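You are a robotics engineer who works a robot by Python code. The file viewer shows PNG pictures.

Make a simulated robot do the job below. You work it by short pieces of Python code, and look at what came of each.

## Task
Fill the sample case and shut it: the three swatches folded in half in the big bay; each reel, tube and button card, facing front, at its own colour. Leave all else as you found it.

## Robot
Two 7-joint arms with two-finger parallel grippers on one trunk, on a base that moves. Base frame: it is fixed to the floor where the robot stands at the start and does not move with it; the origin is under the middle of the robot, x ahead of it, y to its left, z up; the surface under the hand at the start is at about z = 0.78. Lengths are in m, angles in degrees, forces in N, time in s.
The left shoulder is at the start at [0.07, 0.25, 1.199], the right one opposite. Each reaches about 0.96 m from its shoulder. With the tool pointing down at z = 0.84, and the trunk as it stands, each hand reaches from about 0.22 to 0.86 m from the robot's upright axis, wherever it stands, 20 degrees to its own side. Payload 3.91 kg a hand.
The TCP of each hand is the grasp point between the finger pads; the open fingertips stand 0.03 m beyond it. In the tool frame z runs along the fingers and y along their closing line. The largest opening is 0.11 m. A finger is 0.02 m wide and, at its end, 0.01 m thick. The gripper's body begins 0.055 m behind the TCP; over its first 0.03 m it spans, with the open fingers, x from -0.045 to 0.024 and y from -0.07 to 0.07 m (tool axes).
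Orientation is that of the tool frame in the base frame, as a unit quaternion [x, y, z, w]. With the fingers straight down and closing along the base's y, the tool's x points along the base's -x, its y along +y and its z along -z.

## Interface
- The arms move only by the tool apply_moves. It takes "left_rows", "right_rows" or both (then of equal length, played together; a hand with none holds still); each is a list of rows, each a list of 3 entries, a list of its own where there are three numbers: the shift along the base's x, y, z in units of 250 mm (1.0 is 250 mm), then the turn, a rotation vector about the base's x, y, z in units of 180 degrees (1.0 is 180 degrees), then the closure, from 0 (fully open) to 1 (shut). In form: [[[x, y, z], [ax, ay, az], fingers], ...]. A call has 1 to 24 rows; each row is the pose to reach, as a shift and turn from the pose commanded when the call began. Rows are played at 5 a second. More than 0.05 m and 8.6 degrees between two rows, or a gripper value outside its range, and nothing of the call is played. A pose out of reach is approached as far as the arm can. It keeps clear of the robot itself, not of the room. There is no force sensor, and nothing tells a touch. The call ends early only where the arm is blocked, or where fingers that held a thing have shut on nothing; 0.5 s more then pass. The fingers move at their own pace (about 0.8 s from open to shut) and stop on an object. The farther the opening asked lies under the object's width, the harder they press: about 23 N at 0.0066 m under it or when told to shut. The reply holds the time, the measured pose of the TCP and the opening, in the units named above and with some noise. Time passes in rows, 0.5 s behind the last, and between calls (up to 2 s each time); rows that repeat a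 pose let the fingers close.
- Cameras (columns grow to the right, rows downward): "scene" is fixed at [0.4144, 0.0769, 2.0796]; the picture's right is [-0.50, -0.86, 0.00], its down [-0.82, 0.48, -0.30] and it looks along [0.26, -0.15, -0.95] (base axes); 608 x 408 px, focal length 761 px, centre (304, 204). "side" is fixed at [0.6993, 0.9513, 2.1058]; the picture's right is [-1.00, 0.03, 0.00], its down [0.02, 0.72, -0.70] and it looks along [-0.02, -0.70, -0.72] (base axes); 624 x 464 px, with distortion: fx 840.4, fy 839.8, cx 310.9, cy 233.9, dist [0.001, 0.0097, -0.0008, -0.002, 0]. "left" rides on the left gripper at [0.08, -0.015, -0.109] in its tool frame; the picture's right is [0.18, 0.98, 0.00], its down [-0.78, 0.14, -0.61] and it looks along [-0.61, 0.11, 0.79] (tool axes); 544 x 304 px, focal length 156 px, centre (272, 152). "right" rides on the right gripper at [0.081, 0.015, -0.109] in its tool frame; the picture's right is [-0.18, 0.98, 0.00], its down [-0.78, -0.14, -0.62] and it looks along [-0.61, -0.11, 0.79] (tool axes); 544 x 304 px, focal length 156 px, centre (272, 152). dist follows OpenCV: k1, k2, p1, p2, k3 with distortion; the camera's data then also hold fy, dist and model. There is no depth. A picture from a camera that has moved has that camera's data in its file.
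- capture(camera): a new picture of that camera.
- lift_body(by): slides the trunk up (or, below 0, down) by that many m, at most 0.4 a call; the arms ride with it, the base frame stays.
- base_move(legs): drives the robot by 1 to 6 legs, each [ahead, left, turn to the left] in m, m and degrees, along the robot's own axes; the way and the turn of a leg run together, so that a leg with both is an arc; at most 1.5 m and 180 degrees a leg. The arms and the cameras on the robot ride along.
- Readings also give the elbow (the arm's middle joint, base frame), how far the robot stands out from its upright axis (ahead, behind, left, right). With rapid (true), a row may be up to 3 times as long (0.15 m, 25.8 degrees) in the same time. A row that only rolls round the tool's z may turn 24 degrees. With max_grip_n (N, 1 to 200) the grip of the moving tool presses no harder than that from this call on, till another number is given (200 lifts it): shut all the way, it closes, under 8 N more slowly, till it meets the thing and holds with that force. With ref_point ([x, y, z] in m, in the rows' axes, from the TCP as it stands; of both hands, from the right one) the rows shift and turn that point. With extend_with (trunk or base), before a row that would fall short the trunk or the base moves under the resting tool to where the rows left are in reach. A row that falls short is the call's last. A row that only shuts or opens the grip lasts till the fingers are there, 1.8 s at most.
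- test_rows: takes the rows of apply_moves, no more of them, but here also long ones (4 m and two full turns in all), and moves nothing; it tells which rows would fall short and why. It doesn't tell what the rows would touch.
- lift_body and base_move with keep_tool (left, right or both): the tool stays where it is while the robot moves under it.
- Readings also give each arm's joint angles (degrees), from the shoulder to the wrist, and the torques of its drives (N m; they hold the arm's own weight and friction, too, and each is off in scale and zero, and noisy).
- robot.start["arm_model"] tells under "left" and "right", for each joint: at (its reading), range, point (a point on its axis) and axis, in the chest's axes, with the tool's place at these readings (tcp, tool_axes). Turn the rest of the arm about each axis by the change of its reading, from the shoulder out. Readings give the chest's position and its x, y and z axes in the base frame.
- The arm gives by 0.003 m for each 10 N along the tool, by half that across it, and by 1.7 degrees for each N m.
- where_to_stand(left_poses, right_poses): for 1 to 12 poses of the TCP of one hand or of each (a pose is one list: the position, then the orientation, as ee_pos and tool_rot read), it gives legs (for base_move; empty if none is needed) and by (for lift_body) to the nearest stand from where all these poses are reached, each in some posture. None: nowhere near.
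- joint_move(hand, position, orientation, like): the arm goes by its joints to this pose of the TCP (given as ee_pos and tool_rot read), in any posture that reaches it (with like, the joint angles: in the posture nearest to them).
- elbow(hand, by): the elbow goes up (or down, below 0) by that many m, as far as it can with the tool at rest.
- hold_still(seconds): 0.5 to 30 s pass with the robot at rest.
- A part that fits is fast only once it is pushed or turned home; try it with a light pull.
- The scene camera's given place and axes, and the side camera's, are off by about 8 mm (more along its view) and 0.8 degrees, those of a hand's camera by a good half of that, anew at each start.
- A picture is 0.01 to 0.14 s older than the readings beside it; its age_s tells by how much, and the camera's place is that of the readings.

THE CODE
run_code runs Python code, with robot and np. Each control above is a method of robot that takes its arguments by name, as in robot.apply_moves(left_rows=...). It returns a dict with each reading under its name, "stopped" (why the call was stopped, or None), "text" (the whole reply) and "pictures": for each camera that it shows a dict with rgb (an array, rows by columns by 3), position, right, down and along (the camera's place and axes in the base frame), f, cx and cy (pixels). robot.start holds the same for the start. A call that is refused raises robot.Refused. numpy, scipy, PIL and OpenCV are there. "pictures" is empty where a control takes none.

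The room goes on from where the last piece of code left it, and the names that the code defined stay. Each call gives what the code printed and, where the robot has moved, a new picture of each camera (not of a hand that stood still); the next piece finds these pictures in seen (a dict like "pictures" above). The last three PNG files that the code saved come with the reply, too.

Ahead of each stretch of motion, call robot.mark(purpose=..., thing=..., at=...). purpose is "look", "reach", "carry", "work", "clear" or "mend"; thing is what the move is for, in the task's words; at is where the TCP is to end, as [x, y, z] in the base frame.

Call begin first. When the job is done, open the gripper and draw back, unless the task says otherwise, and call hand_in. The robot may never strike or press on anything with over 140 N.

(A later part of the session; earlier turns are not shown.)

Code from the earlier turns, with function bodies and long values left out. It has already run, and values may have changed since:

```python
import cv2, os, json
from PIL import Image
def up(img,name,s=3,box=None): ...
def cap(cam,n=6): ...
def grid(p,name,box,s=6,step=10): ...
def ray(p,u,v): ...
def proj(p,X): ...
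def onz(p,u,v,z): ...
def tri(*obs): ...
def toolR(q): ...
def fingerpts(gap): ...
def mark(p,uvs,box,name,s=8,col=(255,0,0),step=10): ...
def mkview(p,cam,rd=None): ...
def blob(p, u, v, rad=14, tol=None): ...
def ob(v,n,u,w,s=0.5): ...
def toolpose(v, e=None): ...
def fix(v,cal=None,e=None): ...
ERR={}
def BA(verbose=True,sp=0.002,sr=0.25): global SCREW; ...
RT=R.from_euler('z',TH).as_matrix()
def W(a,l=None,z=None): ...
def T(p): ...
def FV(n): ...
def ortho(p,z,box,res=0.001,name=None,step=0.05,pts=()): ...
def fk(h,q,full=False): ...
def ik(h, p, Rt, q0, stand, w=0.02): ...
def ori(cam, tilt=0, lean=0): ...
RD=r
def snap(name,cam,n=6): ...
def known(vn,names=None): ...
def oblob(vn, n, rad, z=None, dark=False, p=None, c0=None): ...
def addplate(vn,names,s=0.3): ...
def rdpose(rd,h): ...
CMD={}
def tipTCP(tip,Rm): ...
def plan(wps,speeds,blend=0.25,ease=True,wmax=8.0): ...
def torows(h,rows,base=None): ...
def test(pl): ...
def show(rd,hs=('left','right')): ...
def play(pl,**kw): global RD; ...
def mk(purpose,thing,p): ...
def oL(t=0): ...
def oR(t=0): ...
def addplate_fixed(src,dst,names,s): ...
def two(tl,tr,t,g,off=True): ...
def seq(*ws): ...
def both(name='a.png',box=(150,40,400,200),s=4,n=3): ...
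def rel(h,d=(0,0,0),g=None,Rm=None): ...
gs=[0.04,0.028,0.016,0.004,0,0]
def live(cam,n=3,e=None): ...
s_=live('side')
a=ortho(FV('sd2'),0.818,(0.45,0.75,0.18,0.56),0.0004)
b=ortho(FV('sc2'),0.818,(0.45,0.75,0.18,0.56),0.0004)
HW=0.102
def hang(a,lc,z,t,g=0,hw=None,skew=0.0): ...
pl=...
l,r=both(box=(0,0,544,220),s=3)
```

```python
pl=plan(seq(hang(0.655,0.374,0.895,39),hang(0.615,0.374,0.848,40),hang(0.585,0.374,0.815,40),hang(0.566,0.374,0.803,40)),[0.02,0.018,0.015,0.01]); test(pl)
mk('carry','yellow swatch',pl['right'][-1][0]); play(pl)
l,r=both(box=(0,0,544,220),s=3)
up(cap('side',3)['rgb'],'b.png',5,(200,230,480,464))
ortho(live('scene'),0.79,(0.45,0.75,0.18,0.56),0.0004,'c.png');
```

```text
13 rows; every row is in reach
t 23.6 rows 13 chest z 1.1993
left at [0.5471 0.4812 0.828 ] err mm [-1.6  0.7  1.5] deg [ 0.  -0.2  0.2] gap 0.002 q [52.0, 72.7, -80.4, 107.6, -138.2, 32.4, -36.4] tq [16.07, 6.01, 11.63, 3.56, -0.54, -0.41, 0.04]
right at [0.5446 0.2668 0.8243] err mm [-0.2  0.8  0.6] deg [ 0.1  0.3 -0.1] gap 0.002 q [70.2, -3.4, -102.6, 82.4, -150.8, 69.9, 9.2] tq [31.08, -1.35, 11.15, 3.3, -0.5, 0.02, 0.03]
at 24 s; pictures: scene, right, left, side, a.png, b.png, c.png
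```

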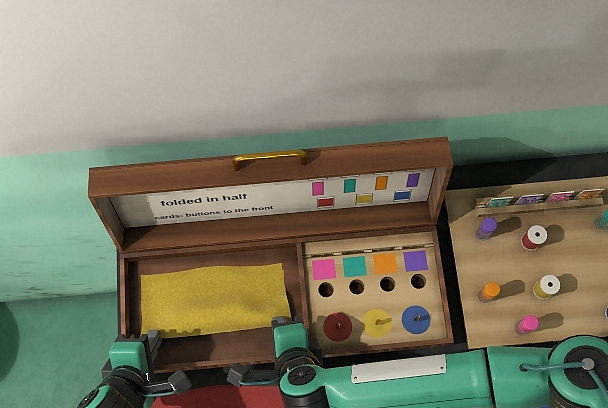

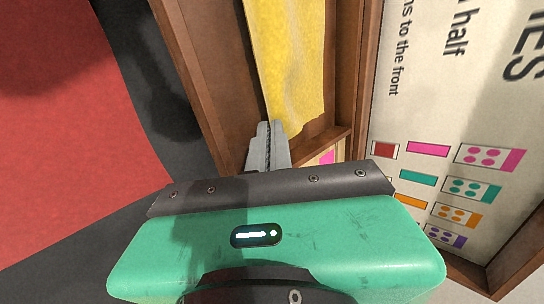

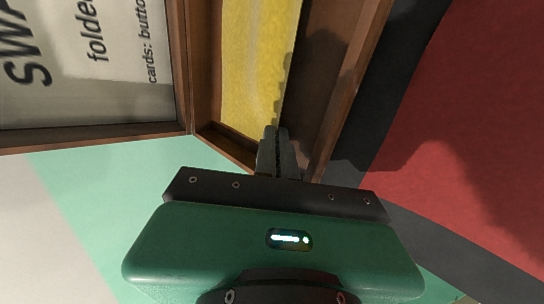

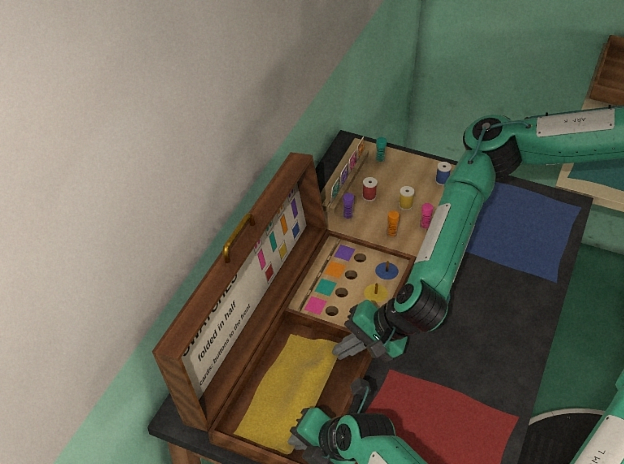

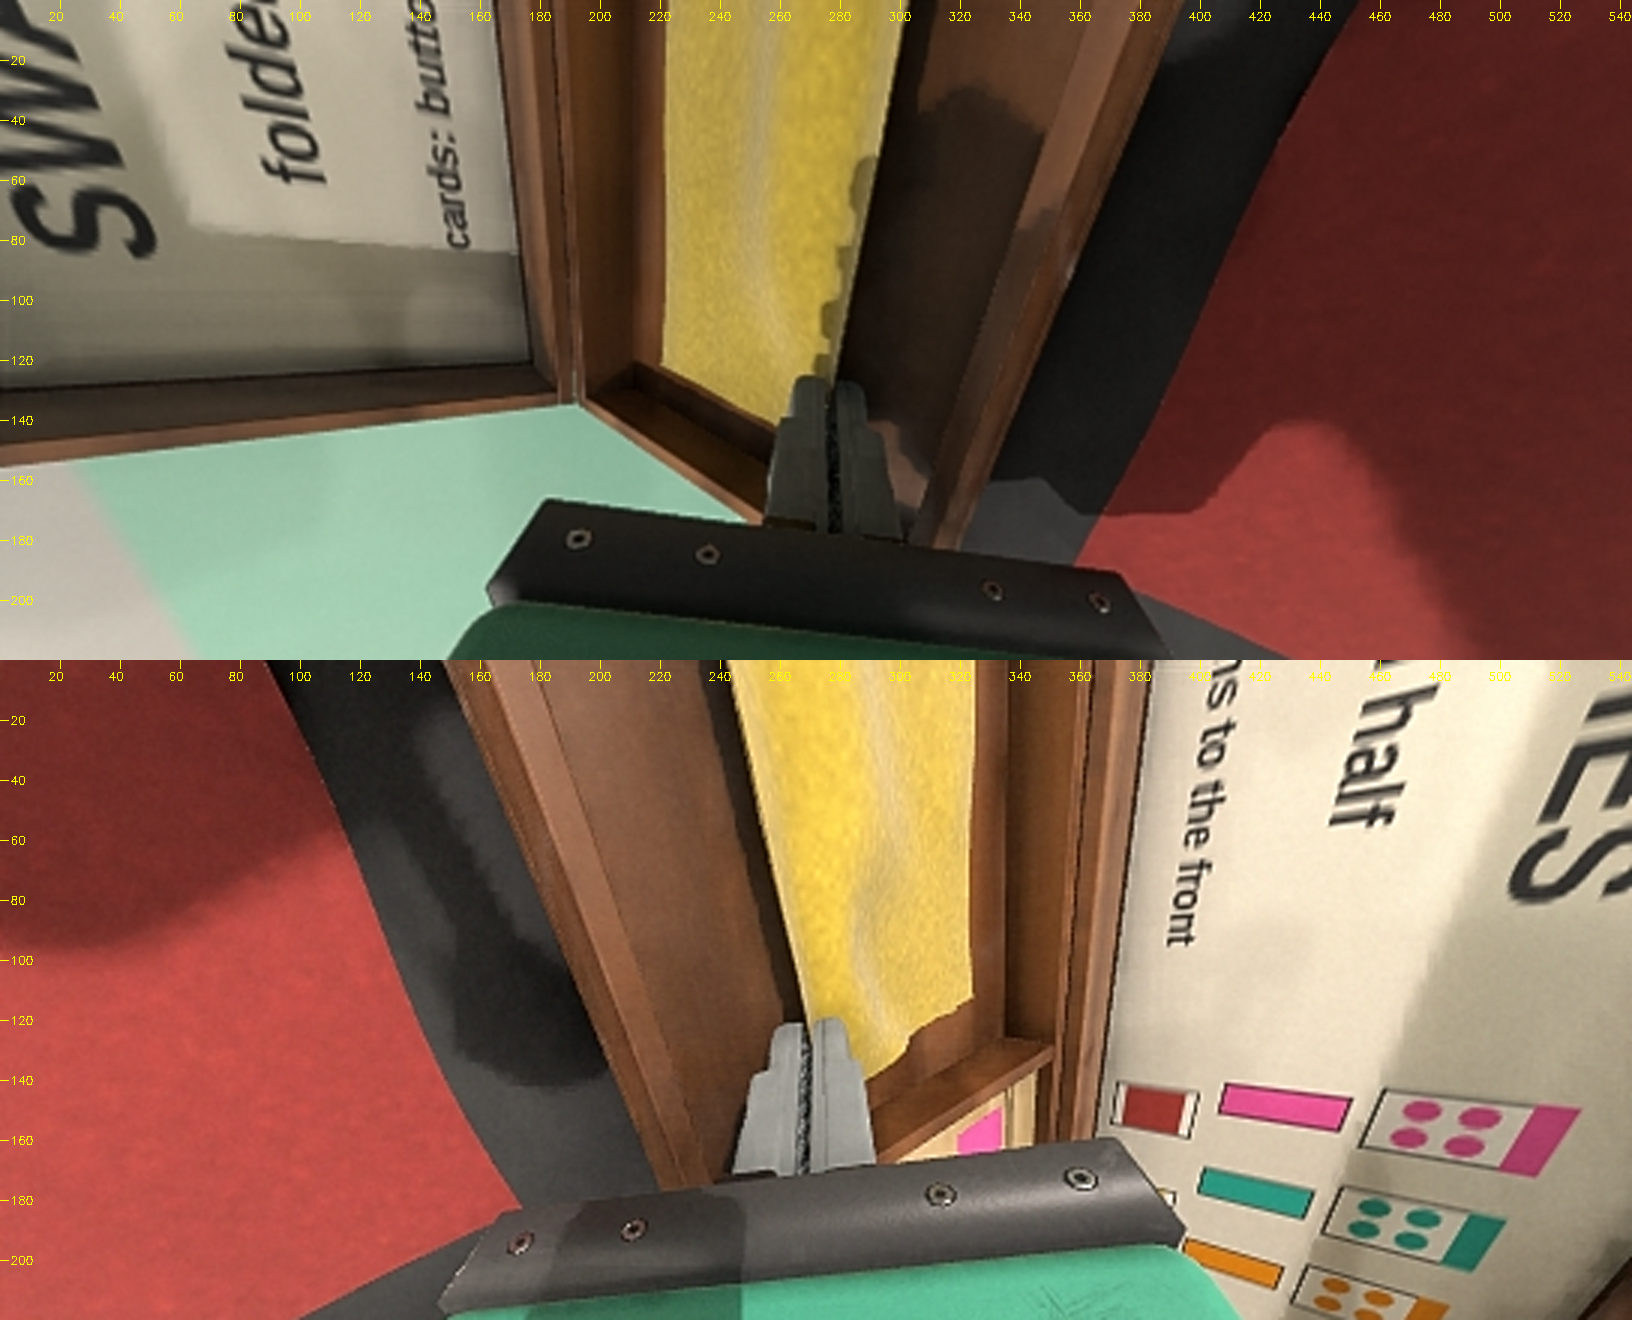

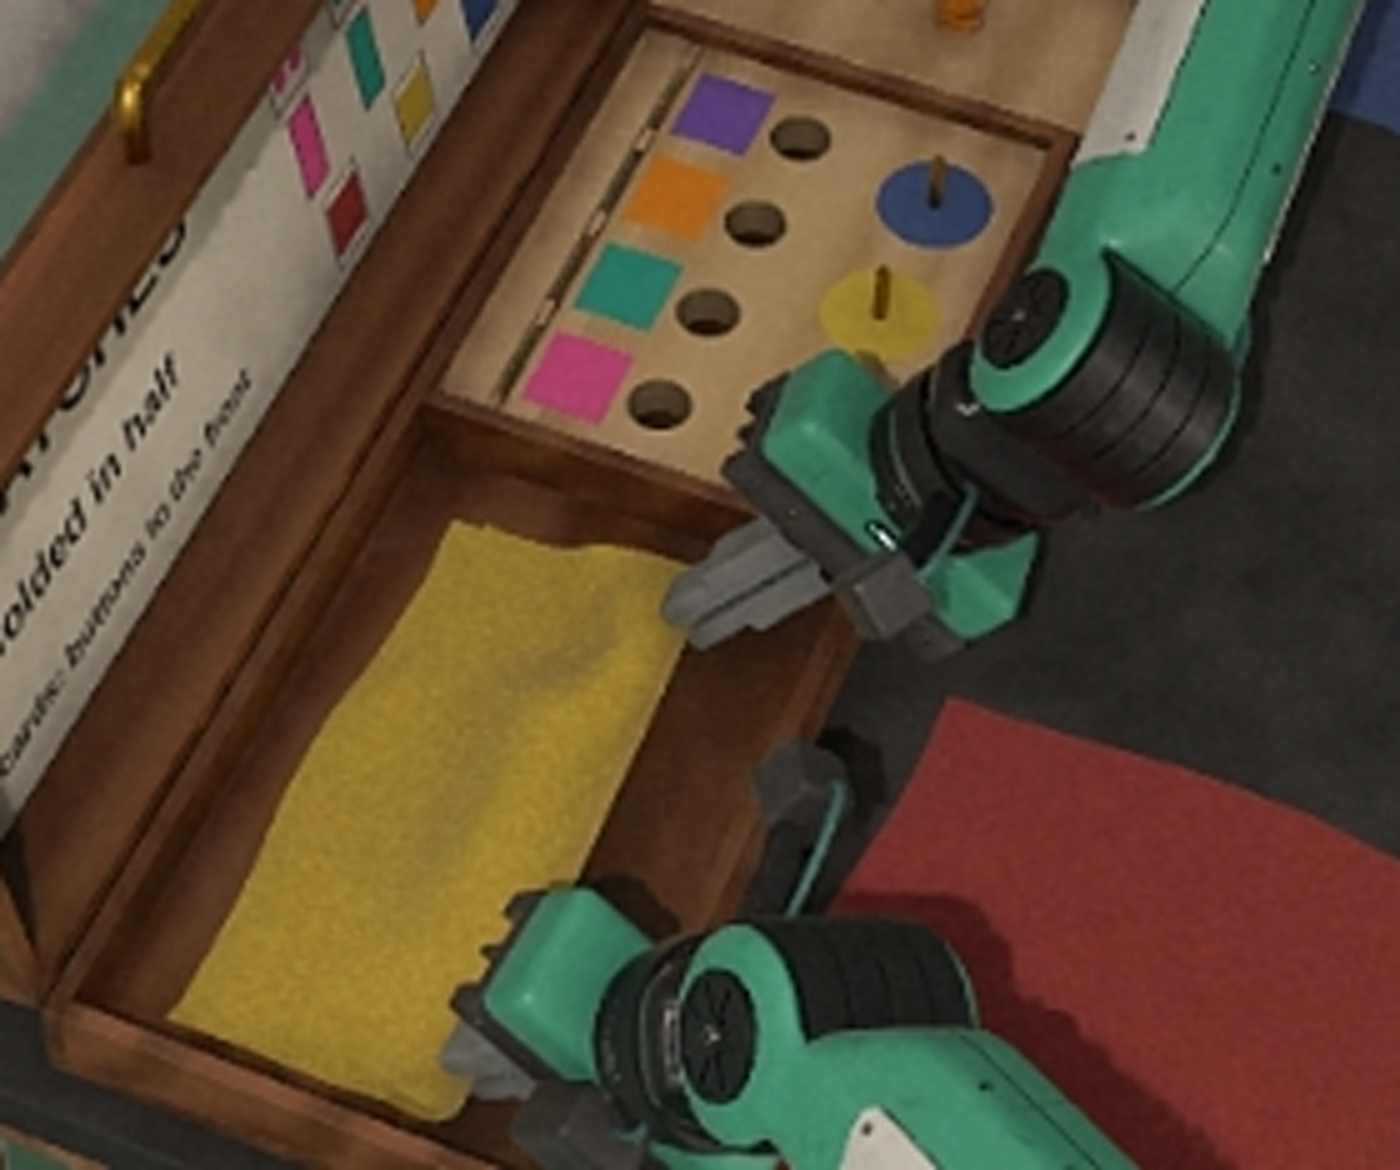

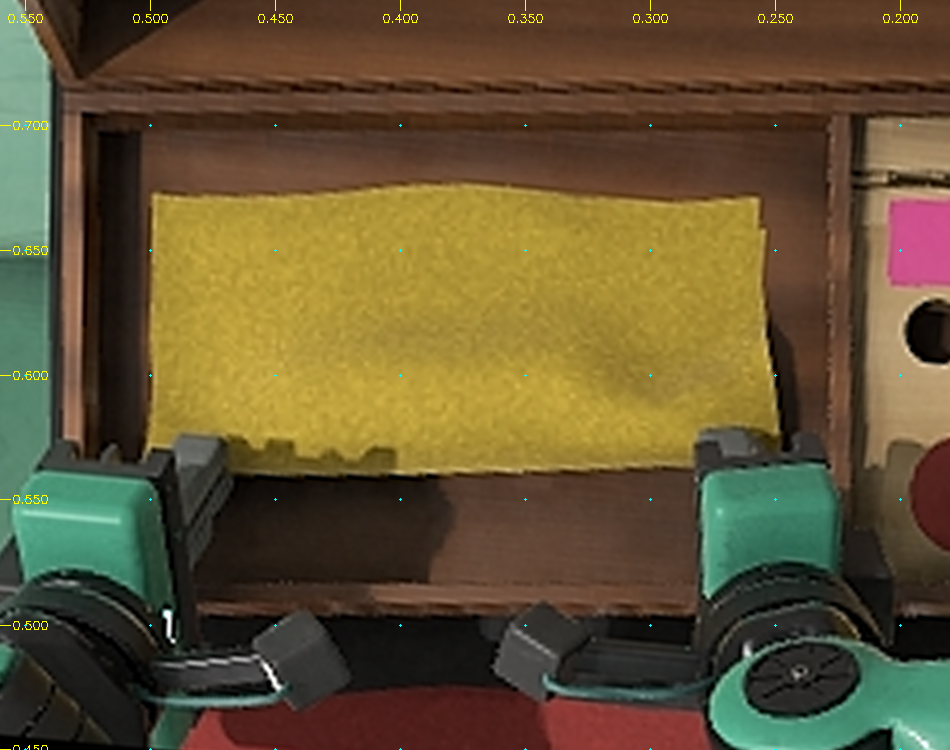

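```python
def release(a,z,t=40):
    c,s=np.cos(np.radians(t)),np.sin(np.radians(t)); k=0.007
    a1,z1=a+k*c,z+k*s
    p1=plan(seq(hang(a,0.374,z,t)),[0.01],ease=False)
    p1={h:p1[h]+[hang(a+k*c*f,0.374,z+k*s*f,t,g)[h] for f,g in((0.5,0.009),(1,0.016))] for h in p1}
    keep={h:CMD[h] for h in CMD}
    for h in p1: CMD[h]=list(p1[h][-1])
    p2=plan(seq(hang(a1-0.012*s,0.374,z1+0.012*c,t,0.016),hang(a1-0.06*s,0.374,z1+0.06*c,t-4,0.02)),[0.008,0.02])
    CMD.update(keep)
    return {h:p1[h]+p2[h] for h in p1}
pl=release(0.560,0.802)
mk('clear','yellow swatch',pl['right'][-1][0]); play(pl)
l,r=both(box=(0,0,544,220),s=3)
up(cap('side',3)['rgb'],'b.png',5,(200,230,480,464))
ortho(live('scene'),0.79,(0.45,0.75,0.18,0.56),0.0004,'c.png');
```

```text
t 25.9 rows 9 chest z 1.1993
left at [0.5098 0.4813 0.8781] err mm [-1.3  0.8  0.8] deg [-0.2 -0.1  0.3] gap 0.0195 q [55.4, 79.1, -79.0, 116.3, -128.2, 39.3, -40.9] tq [14.2, 5.03, 11.75, 2.91, -0.21, -0.55, -0.09]
right at [0.5062 0.2664 0.8752] err mm [-1.   0.3  0.7] deg [ 0.  -0.1  0. ] gap 0.0188 q [73.4, -2.3, -98.9, 91.3, -144.7, 77.4, 9.4] tq [30.57, -2.18, 12.79, 2.61, -0.38, -0.2, -0.06]
at 26 s; pictures: scene, right, left, side, a.png, b.png, c.png
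```

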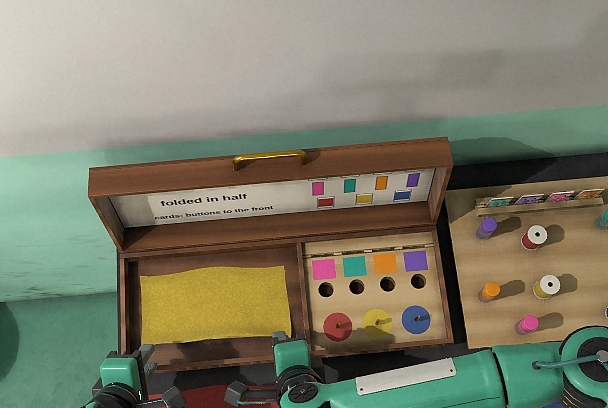

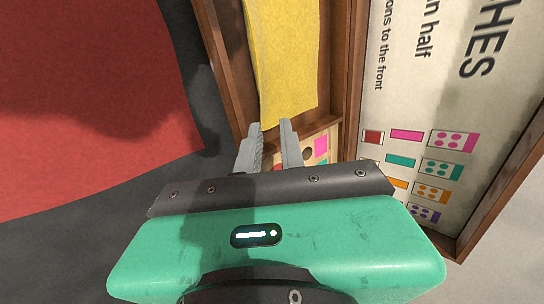

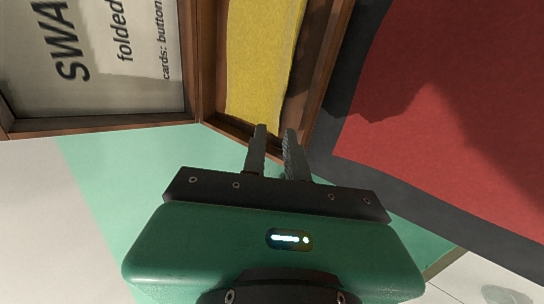

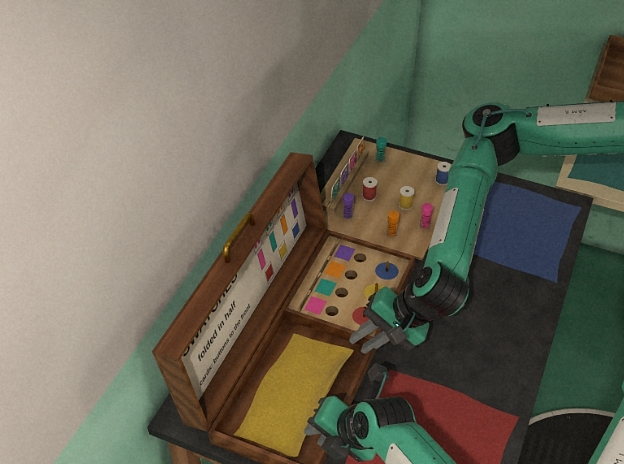

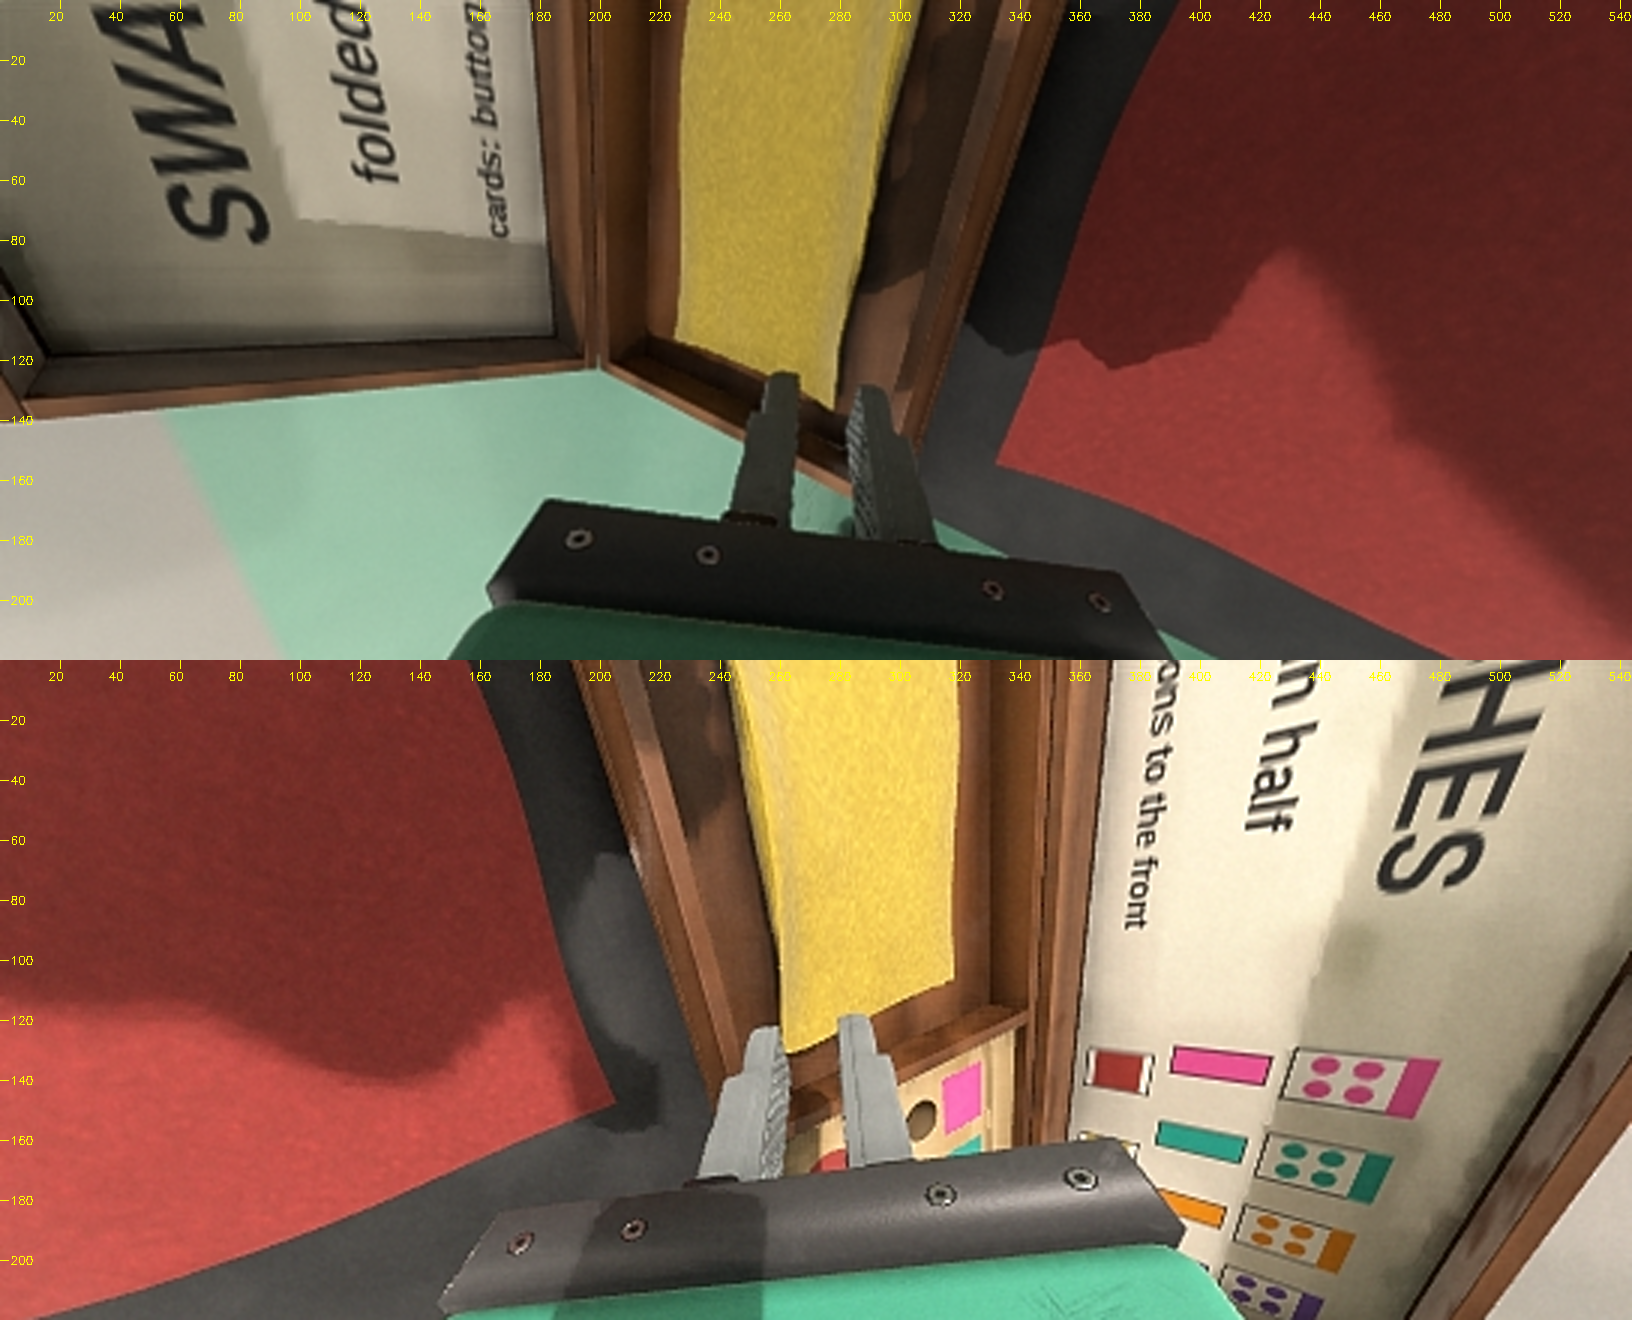

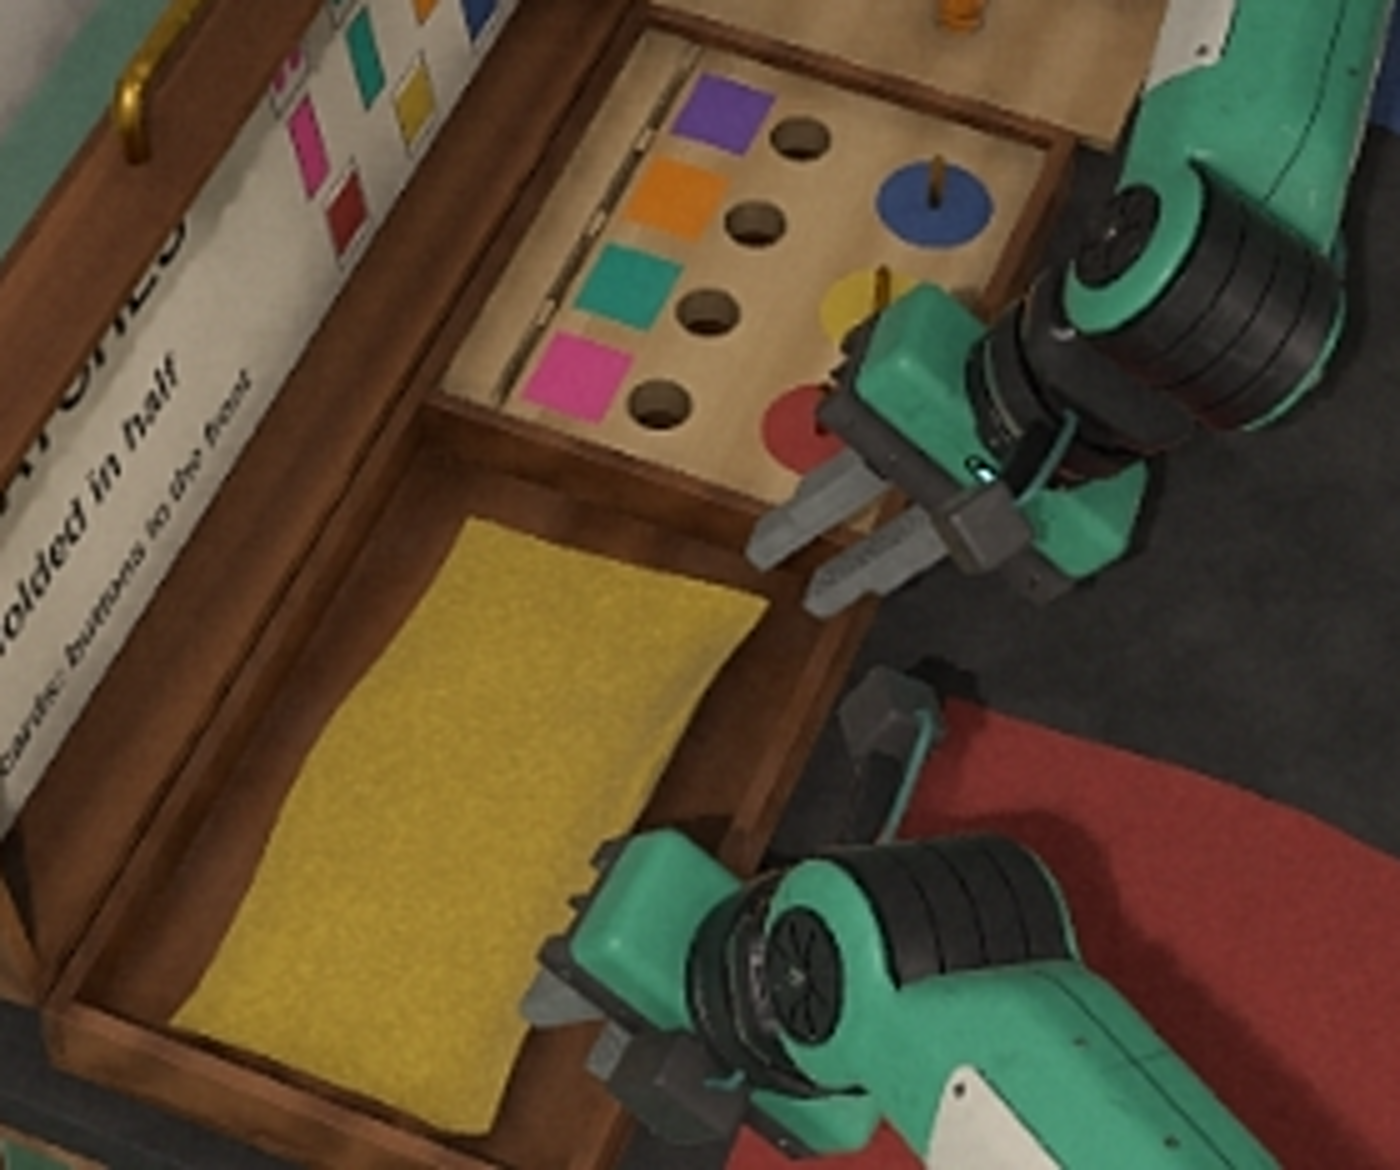

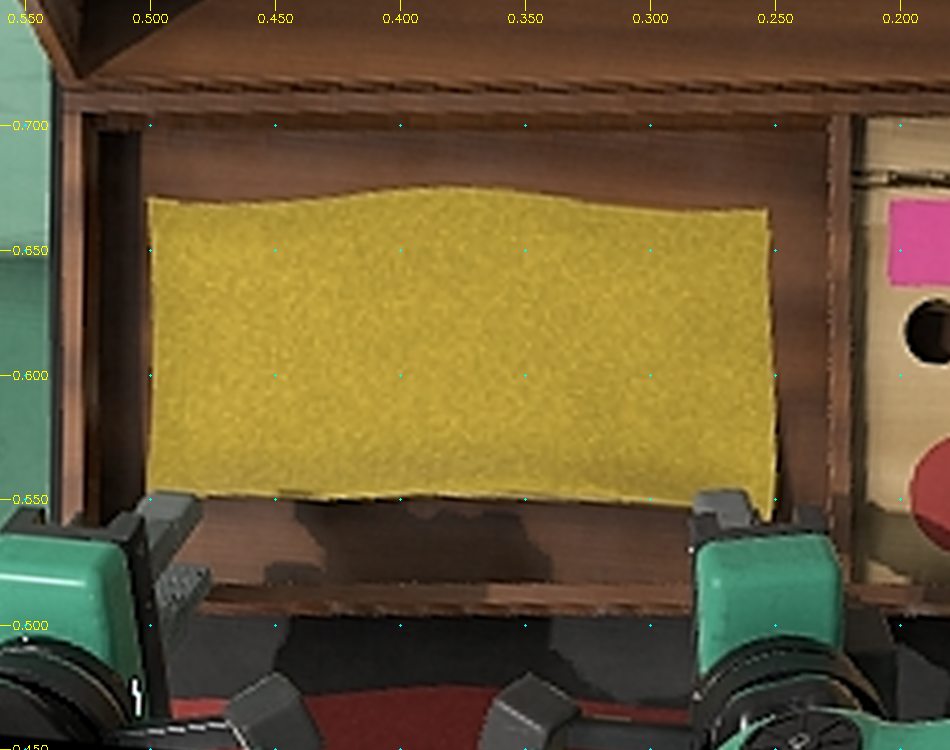

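```python
pl=plan(seq(hang(0.44,0.375,0.862,20,0.04),two((0.345,0.477,0.835),(0.342,0.273,0.835),0,0.05)),[0.035,0.03],blend=0.35); test(pl)
mk('reach','red swatch',pl['right'][-1][0]); play(pl)
def clothcorners(p,hue,box,z=0.781):
    res=0.0004; im=ortho(p,z,box,res,step=0); hsv=cv2.cvtColor(im,cv2.COLOR_RGB2HSV).astype(int)
    dh=np.abs((hsv[...,0]-hue+90)%180-90); m=((dh<10)&(hsv[...,1]>85)&(hsv[...,2]>25)).astype(np.uint8)
    m=cv2.morphologyEx(m,cv2.MORPH_OPEN,np.ones((3,3),np.uint8)); k,lab,st,_=cv2.connectedComponentsWithStats(m); m=lab==1+st[1:,4].argmax()
    ys,xs=np.nonzero(m); A=box[1]-(ys+.5)*res; Lq=box[3]-(xs+.5)*res; out={}
    for nm,(sa,sl) in {'bl':(1,1),'br':(1,-1),'fl':(-1,1),'fr':(-1,-1)}.items():
        i=np.argsort(-(sa*A+sl*Lq))[:6]; out[nm]=np.array([A[i].mean()+sa*0.0005,Lq[i].mean()+sl*0.0005])
    return out
def pinchinfo(hue,lc):
    out={}
    for h,ks,e in(('left',('bl','fl'),ERR['L2']),('right',('br','fr'),ERR['R2'])):
        p=live(h,4,e); c=clothcorners(p,hue,(0.2,0.495,lc-0.15,lc+0.15)); tip=T(p['tp']+0.03*p['tR'][:,2])
        print(h,'tip',tip,'corners',c[ks[0]],c[ks[1]],'len %.4f mid'%np.linalg.norm(c[ks[0]]-c[ks[1]]),(c[ks[0]]+c[ks[1]])/2); out[h]=p
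    a=ortho(out['left'],0.781,(0.15,0.55,lc-0.1,lc+0.3),0.0005); b=ortho(out['right'],0.781,(0.15,0.55,lc-0.3,lc+0.1),0.0005)
    Image.fromarray(np.hstack([a,b])).save('a.png')
pinchinfo(0,0.376)
```

```text
8 rows; every row is in reach
t 28.0 rows 8 chest z 1.1995
left at [0.3453 0.4826 0.8661] err mm [-1.4  1.   0.7] deg [0.1 0.1 0. ] gap 0.0482 q [54.3, 86.9, -78.8, 125.5, -98.2, 65.1, -51.6] tq [10.82, 5.1, 10.27, 2.96, 0.03, -0.24, -0.05]
right at [0.3389 0.2674 0.8633] err mm [-0.9  0.3  0.7] deg [ 0.1 -0.2 -0.2] gap 0.0508 q [64.8, -2.4, -90.5, 100.0, -117.0, 84.9, 11.5] tq [27.51, -2.91, 12.3, 4.53, 0.05, -0.52, -0.08]
left tip [0.3435 0.4767 0.8347] corners [0.4715 0.501 ] [0.2196 0.507 ] len 0.2520 mid [0.3455 0.504 ]
right tip [0.3406 0.2723 0.8353] corners [0.4657 0.2502] [0.2104 0.256 ] len 0.2554 mid [0.338  0.2531]
at 28 s; pictures: scene, right, left, side, a.png
```

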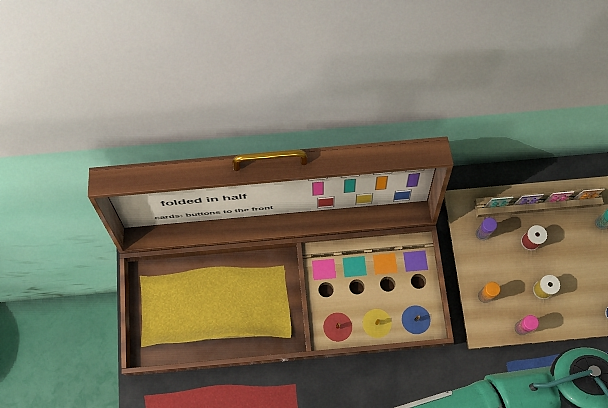

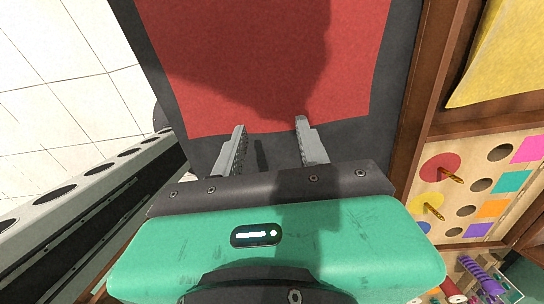

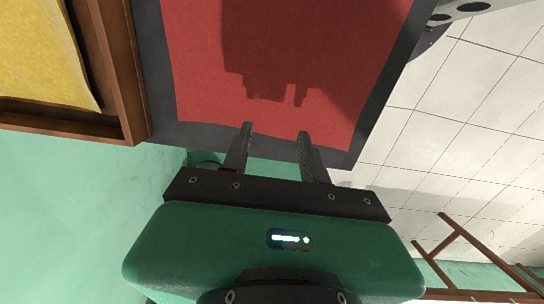

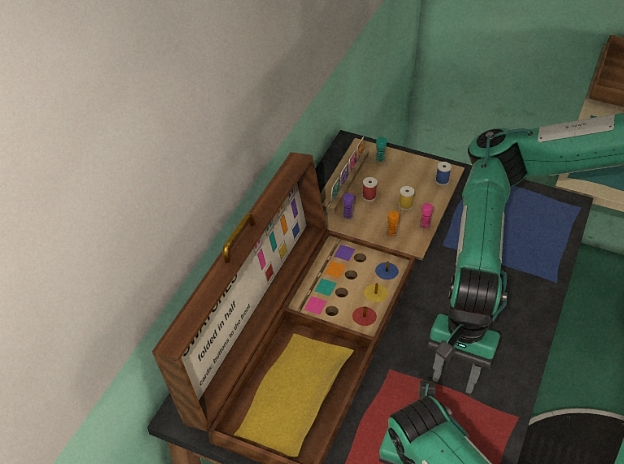

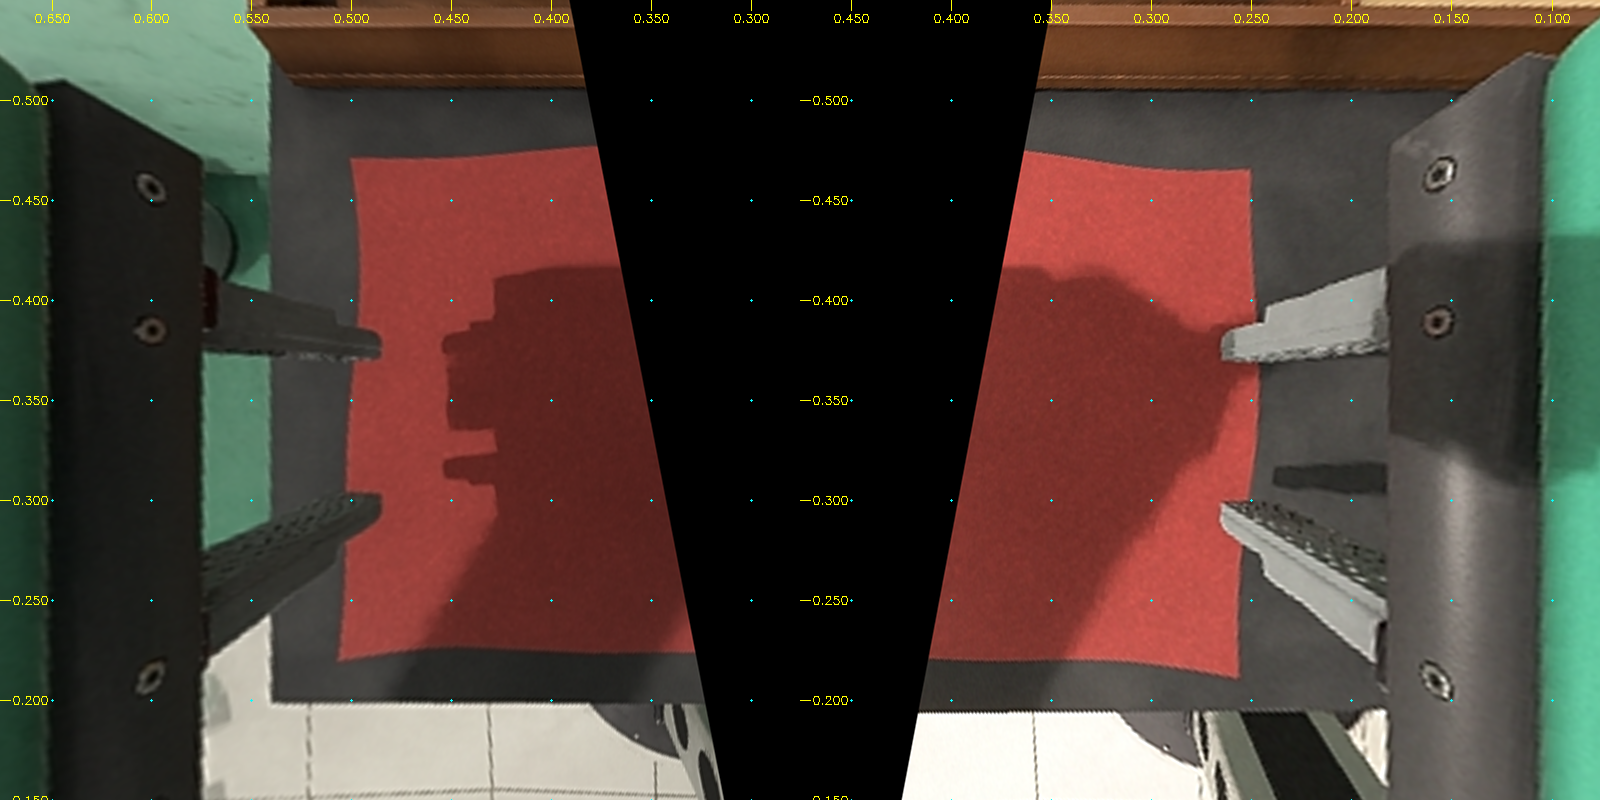

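```python
def pinch(thing,tl,tr):
    up_=np.array([0,0,0.013])
    pl=plan(seq(two(tl+up_,tr+up_,0,0.05),two(tl,tr,0,0.05)),[0.03,0.01])
    mk('reach',thing,pl['right'][-1][0]); play(pl)
    e={h:(rdpose(RD,h)[0]-CMD[h][0])[2] for h in CMD}
    if min(e.values())<0.0018: print('no contact',e); return False
    mk('work',thing,CMD['right'][0])
    play({h:[rel(h,(0,0,0),0.0)] for h in CMD}); return True
def halves(hue,lc):
    for h,ks,e in(('left',('bl','fl'),ERR['L2']),('right',('br','fr'),ERR['R2'])):
        p=live(h,3,e); c=clothcorners(p,hue,(0.2,0.495,lc-0.15,lc+0.15)); tip=T(p['tp']+0.03*p['tR'][:,2])
        print(h,'back half %.4f front half %.4f'%(c[ks[0]][0]-tip[0],tip[0]-c[ks[1]][0]),c[ks[0]],c[ks[1]])
if pinch('red swatch',np.array((0.349,0.477,0.781)),np.array((0.3435,0.273,0.7835))): halves(0,0.376)
both(s=4);
```

```text
t 29.8 rows 5 chest z 1.1988
left at [0.3486 0.4823 0.8151] err mm [-2.1  0.8  3.7] deg [ 0.3 -0.3  0.2] gap 0.0505 q [55.7, 83.4, -87.4, 121.3, -102.9, 59.1, -51.1] tq [8.7, 4.33, 6.47, 2.56, 0.0, -0.12, -0.03]
right at [0.3403 0.2673 0.8138] err mm [-1.   0.2  2.7] deg [-0.   0.  -0.2] gap 0.0485 q [61.6, -2.2, -94.0, 96.2, -120.2, 80.5, 9.4] tq [25.01, -2.77, 9.15, 4.12, 0.1, -0.03, 0.05]
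t 35.0 rows 1 chest z 1.1987
left at [0.349  0.4822 0.8151] err mm [-1.7  0.7  3.7] deg [ 0.3 -0.2  0.2] gap 0.0023 q [55.6, 83.3, -87.2, 121.3, -103.0, 59.2, -51.0] tq [8.29, 4.41, 7.24, 2.24, -0.29, -0.11, -0.05]
right at [0.3404 0.2673 0.8138] err mm [-0.9  0.2  2.7] deg [ 0.1  0.2 -0.2] gap 0.002 q [61.6, -2.1, -93.9, 96.3, -120.1, 80.5, 9.4] tq [25.01, -2.37, 9.49, 3.52, -0.18, -0.24, -0.01]
left back half 0.1038 front half 0.1132 [0.4511 0.5031] [0.2341 0.5046]
right back half 0.1107 front half 0.1130 [0.4525 0.2526] [0.2288 0.2536]
at 35 s; pictures: scene, right, left, side, a.png
```

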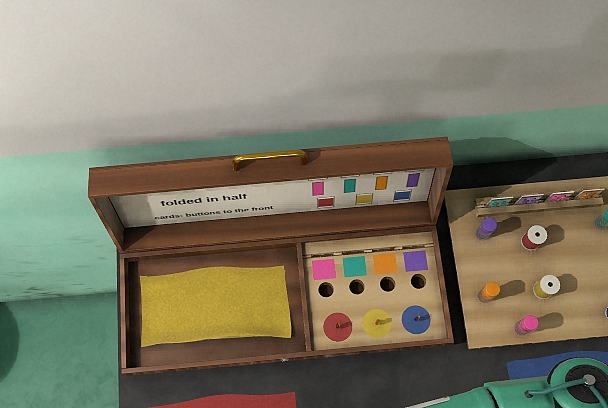

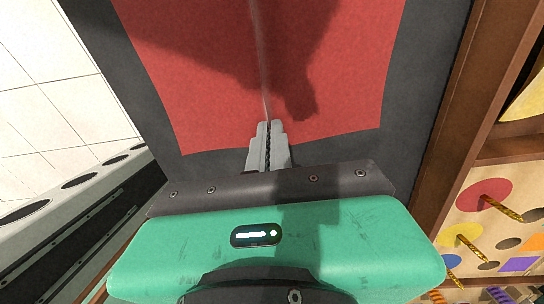

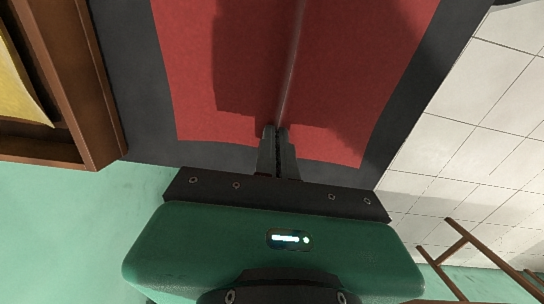

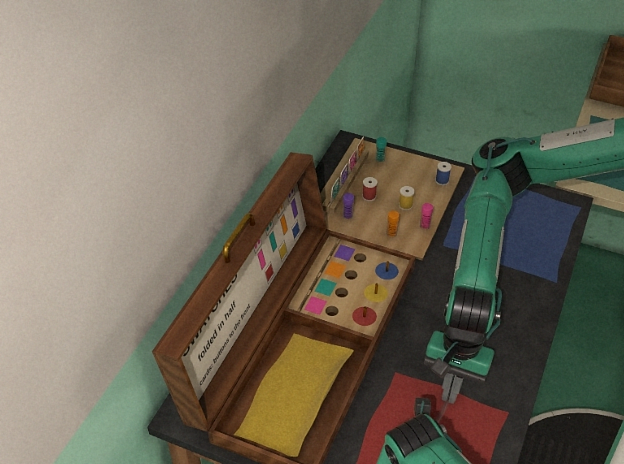

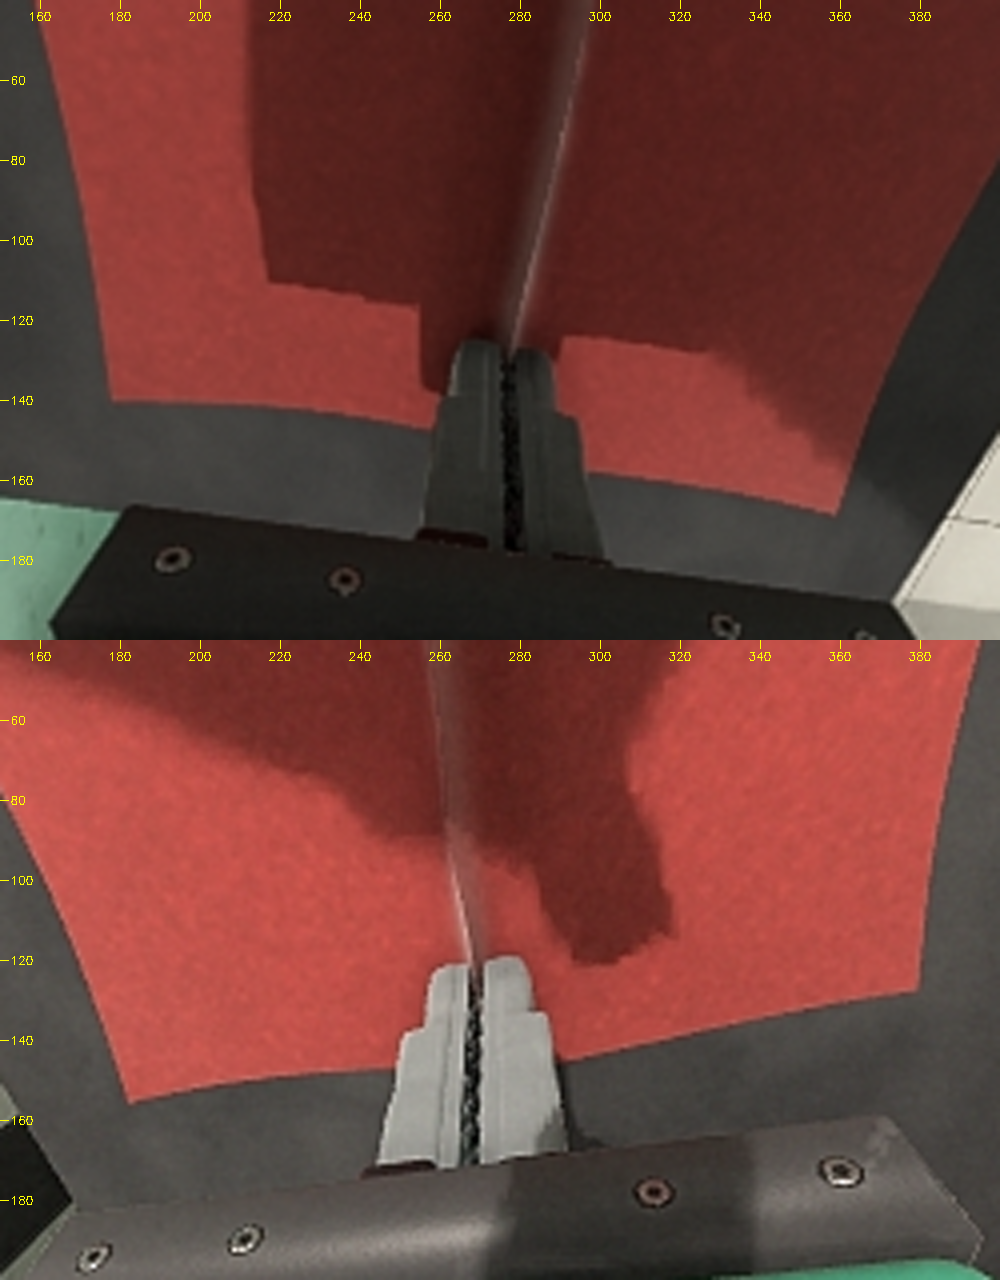

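```python
pl=plan(seq(hang(0.347,0.375,0.90,0,skew=0.002),hang(0.40,0.375,0.955,10),hang(0.59,0.374,0.955,32),hang(0.648,0.374,0.925,38)),[0.03,0.035,0.03,0.015],blend=0.35); test(pl)
mk('carry','red swatch',W(0.535,0.267,0.835)@RT); 
if play(pl):
    s1=cap('side',1)
    pl=plan(seq(hang(0.645,0.374,0.902,39),hang(0.608,0.374,0.857,40),hang(0.578,0.374,0.826,40),hang(0.558,0.374,0.814,40)),[0.02,0.018,0.015,0.01]); play(pl)
l,r=both(box=(0,0,544,220),s=3)
up(np.hstack([s1['rgb'][230:464,200:400],cap('side',3)['rgb'][230:464,200:400]]),'b.png',4.5)
ortho(live('scene'),0.795,(0.45,0.75,0.18,0.56),0.0004,'c.png');
```

```text
19 rows; every row is in reach
t 39.2 rows 19 chest z 1.1985
left at [0.6302 0.4817 0.9499] err mm [-1.3  1.1  0.7] deg [ 0.2 -0.1  0.2] gap 0.002 q [65.4, 67.6, -73.5, 100.9, -114.6, 48.4, -55.0] tq [21.55, 3.3, 13.76, 3.1, -0.37, -0.51, 0.08]
right at [0.627  0.2666 0.9464] err mm [-0.6  0.5  0. ] deg [-0.   0.  -0.1] gap 0.002 q [80.1, -3.3, -92.9, 75.9, -136.2, 70.0, -5.4] tq [33.53, -0.26, 12.41, 2.09, -0.53, -0.36, 0.05]
t 42.5 rows 12 chest z 1.1985
left at [0.539  0.4815 0.8384] err mm [-1.7  1.   0.9] deg [-0.2 -0.   0.2] gap 0.002 q [50.4, 74.2, -77.7, 109.7, -137.0, 33.6, -37.2] tq [16.78, 5.72, 11.66, 4.02, -0.15, -0.32, -0.08]
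right at [0.5359 0.2667 0.8352] err mm [-0.9  0.6  0.5] deg [0.3 0.1 0. ] gap 0.002 q [70.3, -2.9, -101.4, 84.9, -151.1, 72.2, 9.3] tq [30.33, -1.43, 12.62, 3.48, -0.47, -0.19, 0.12]
at 43 s; pictures: scene, right, left, side, a.png, b.png, c.png
```

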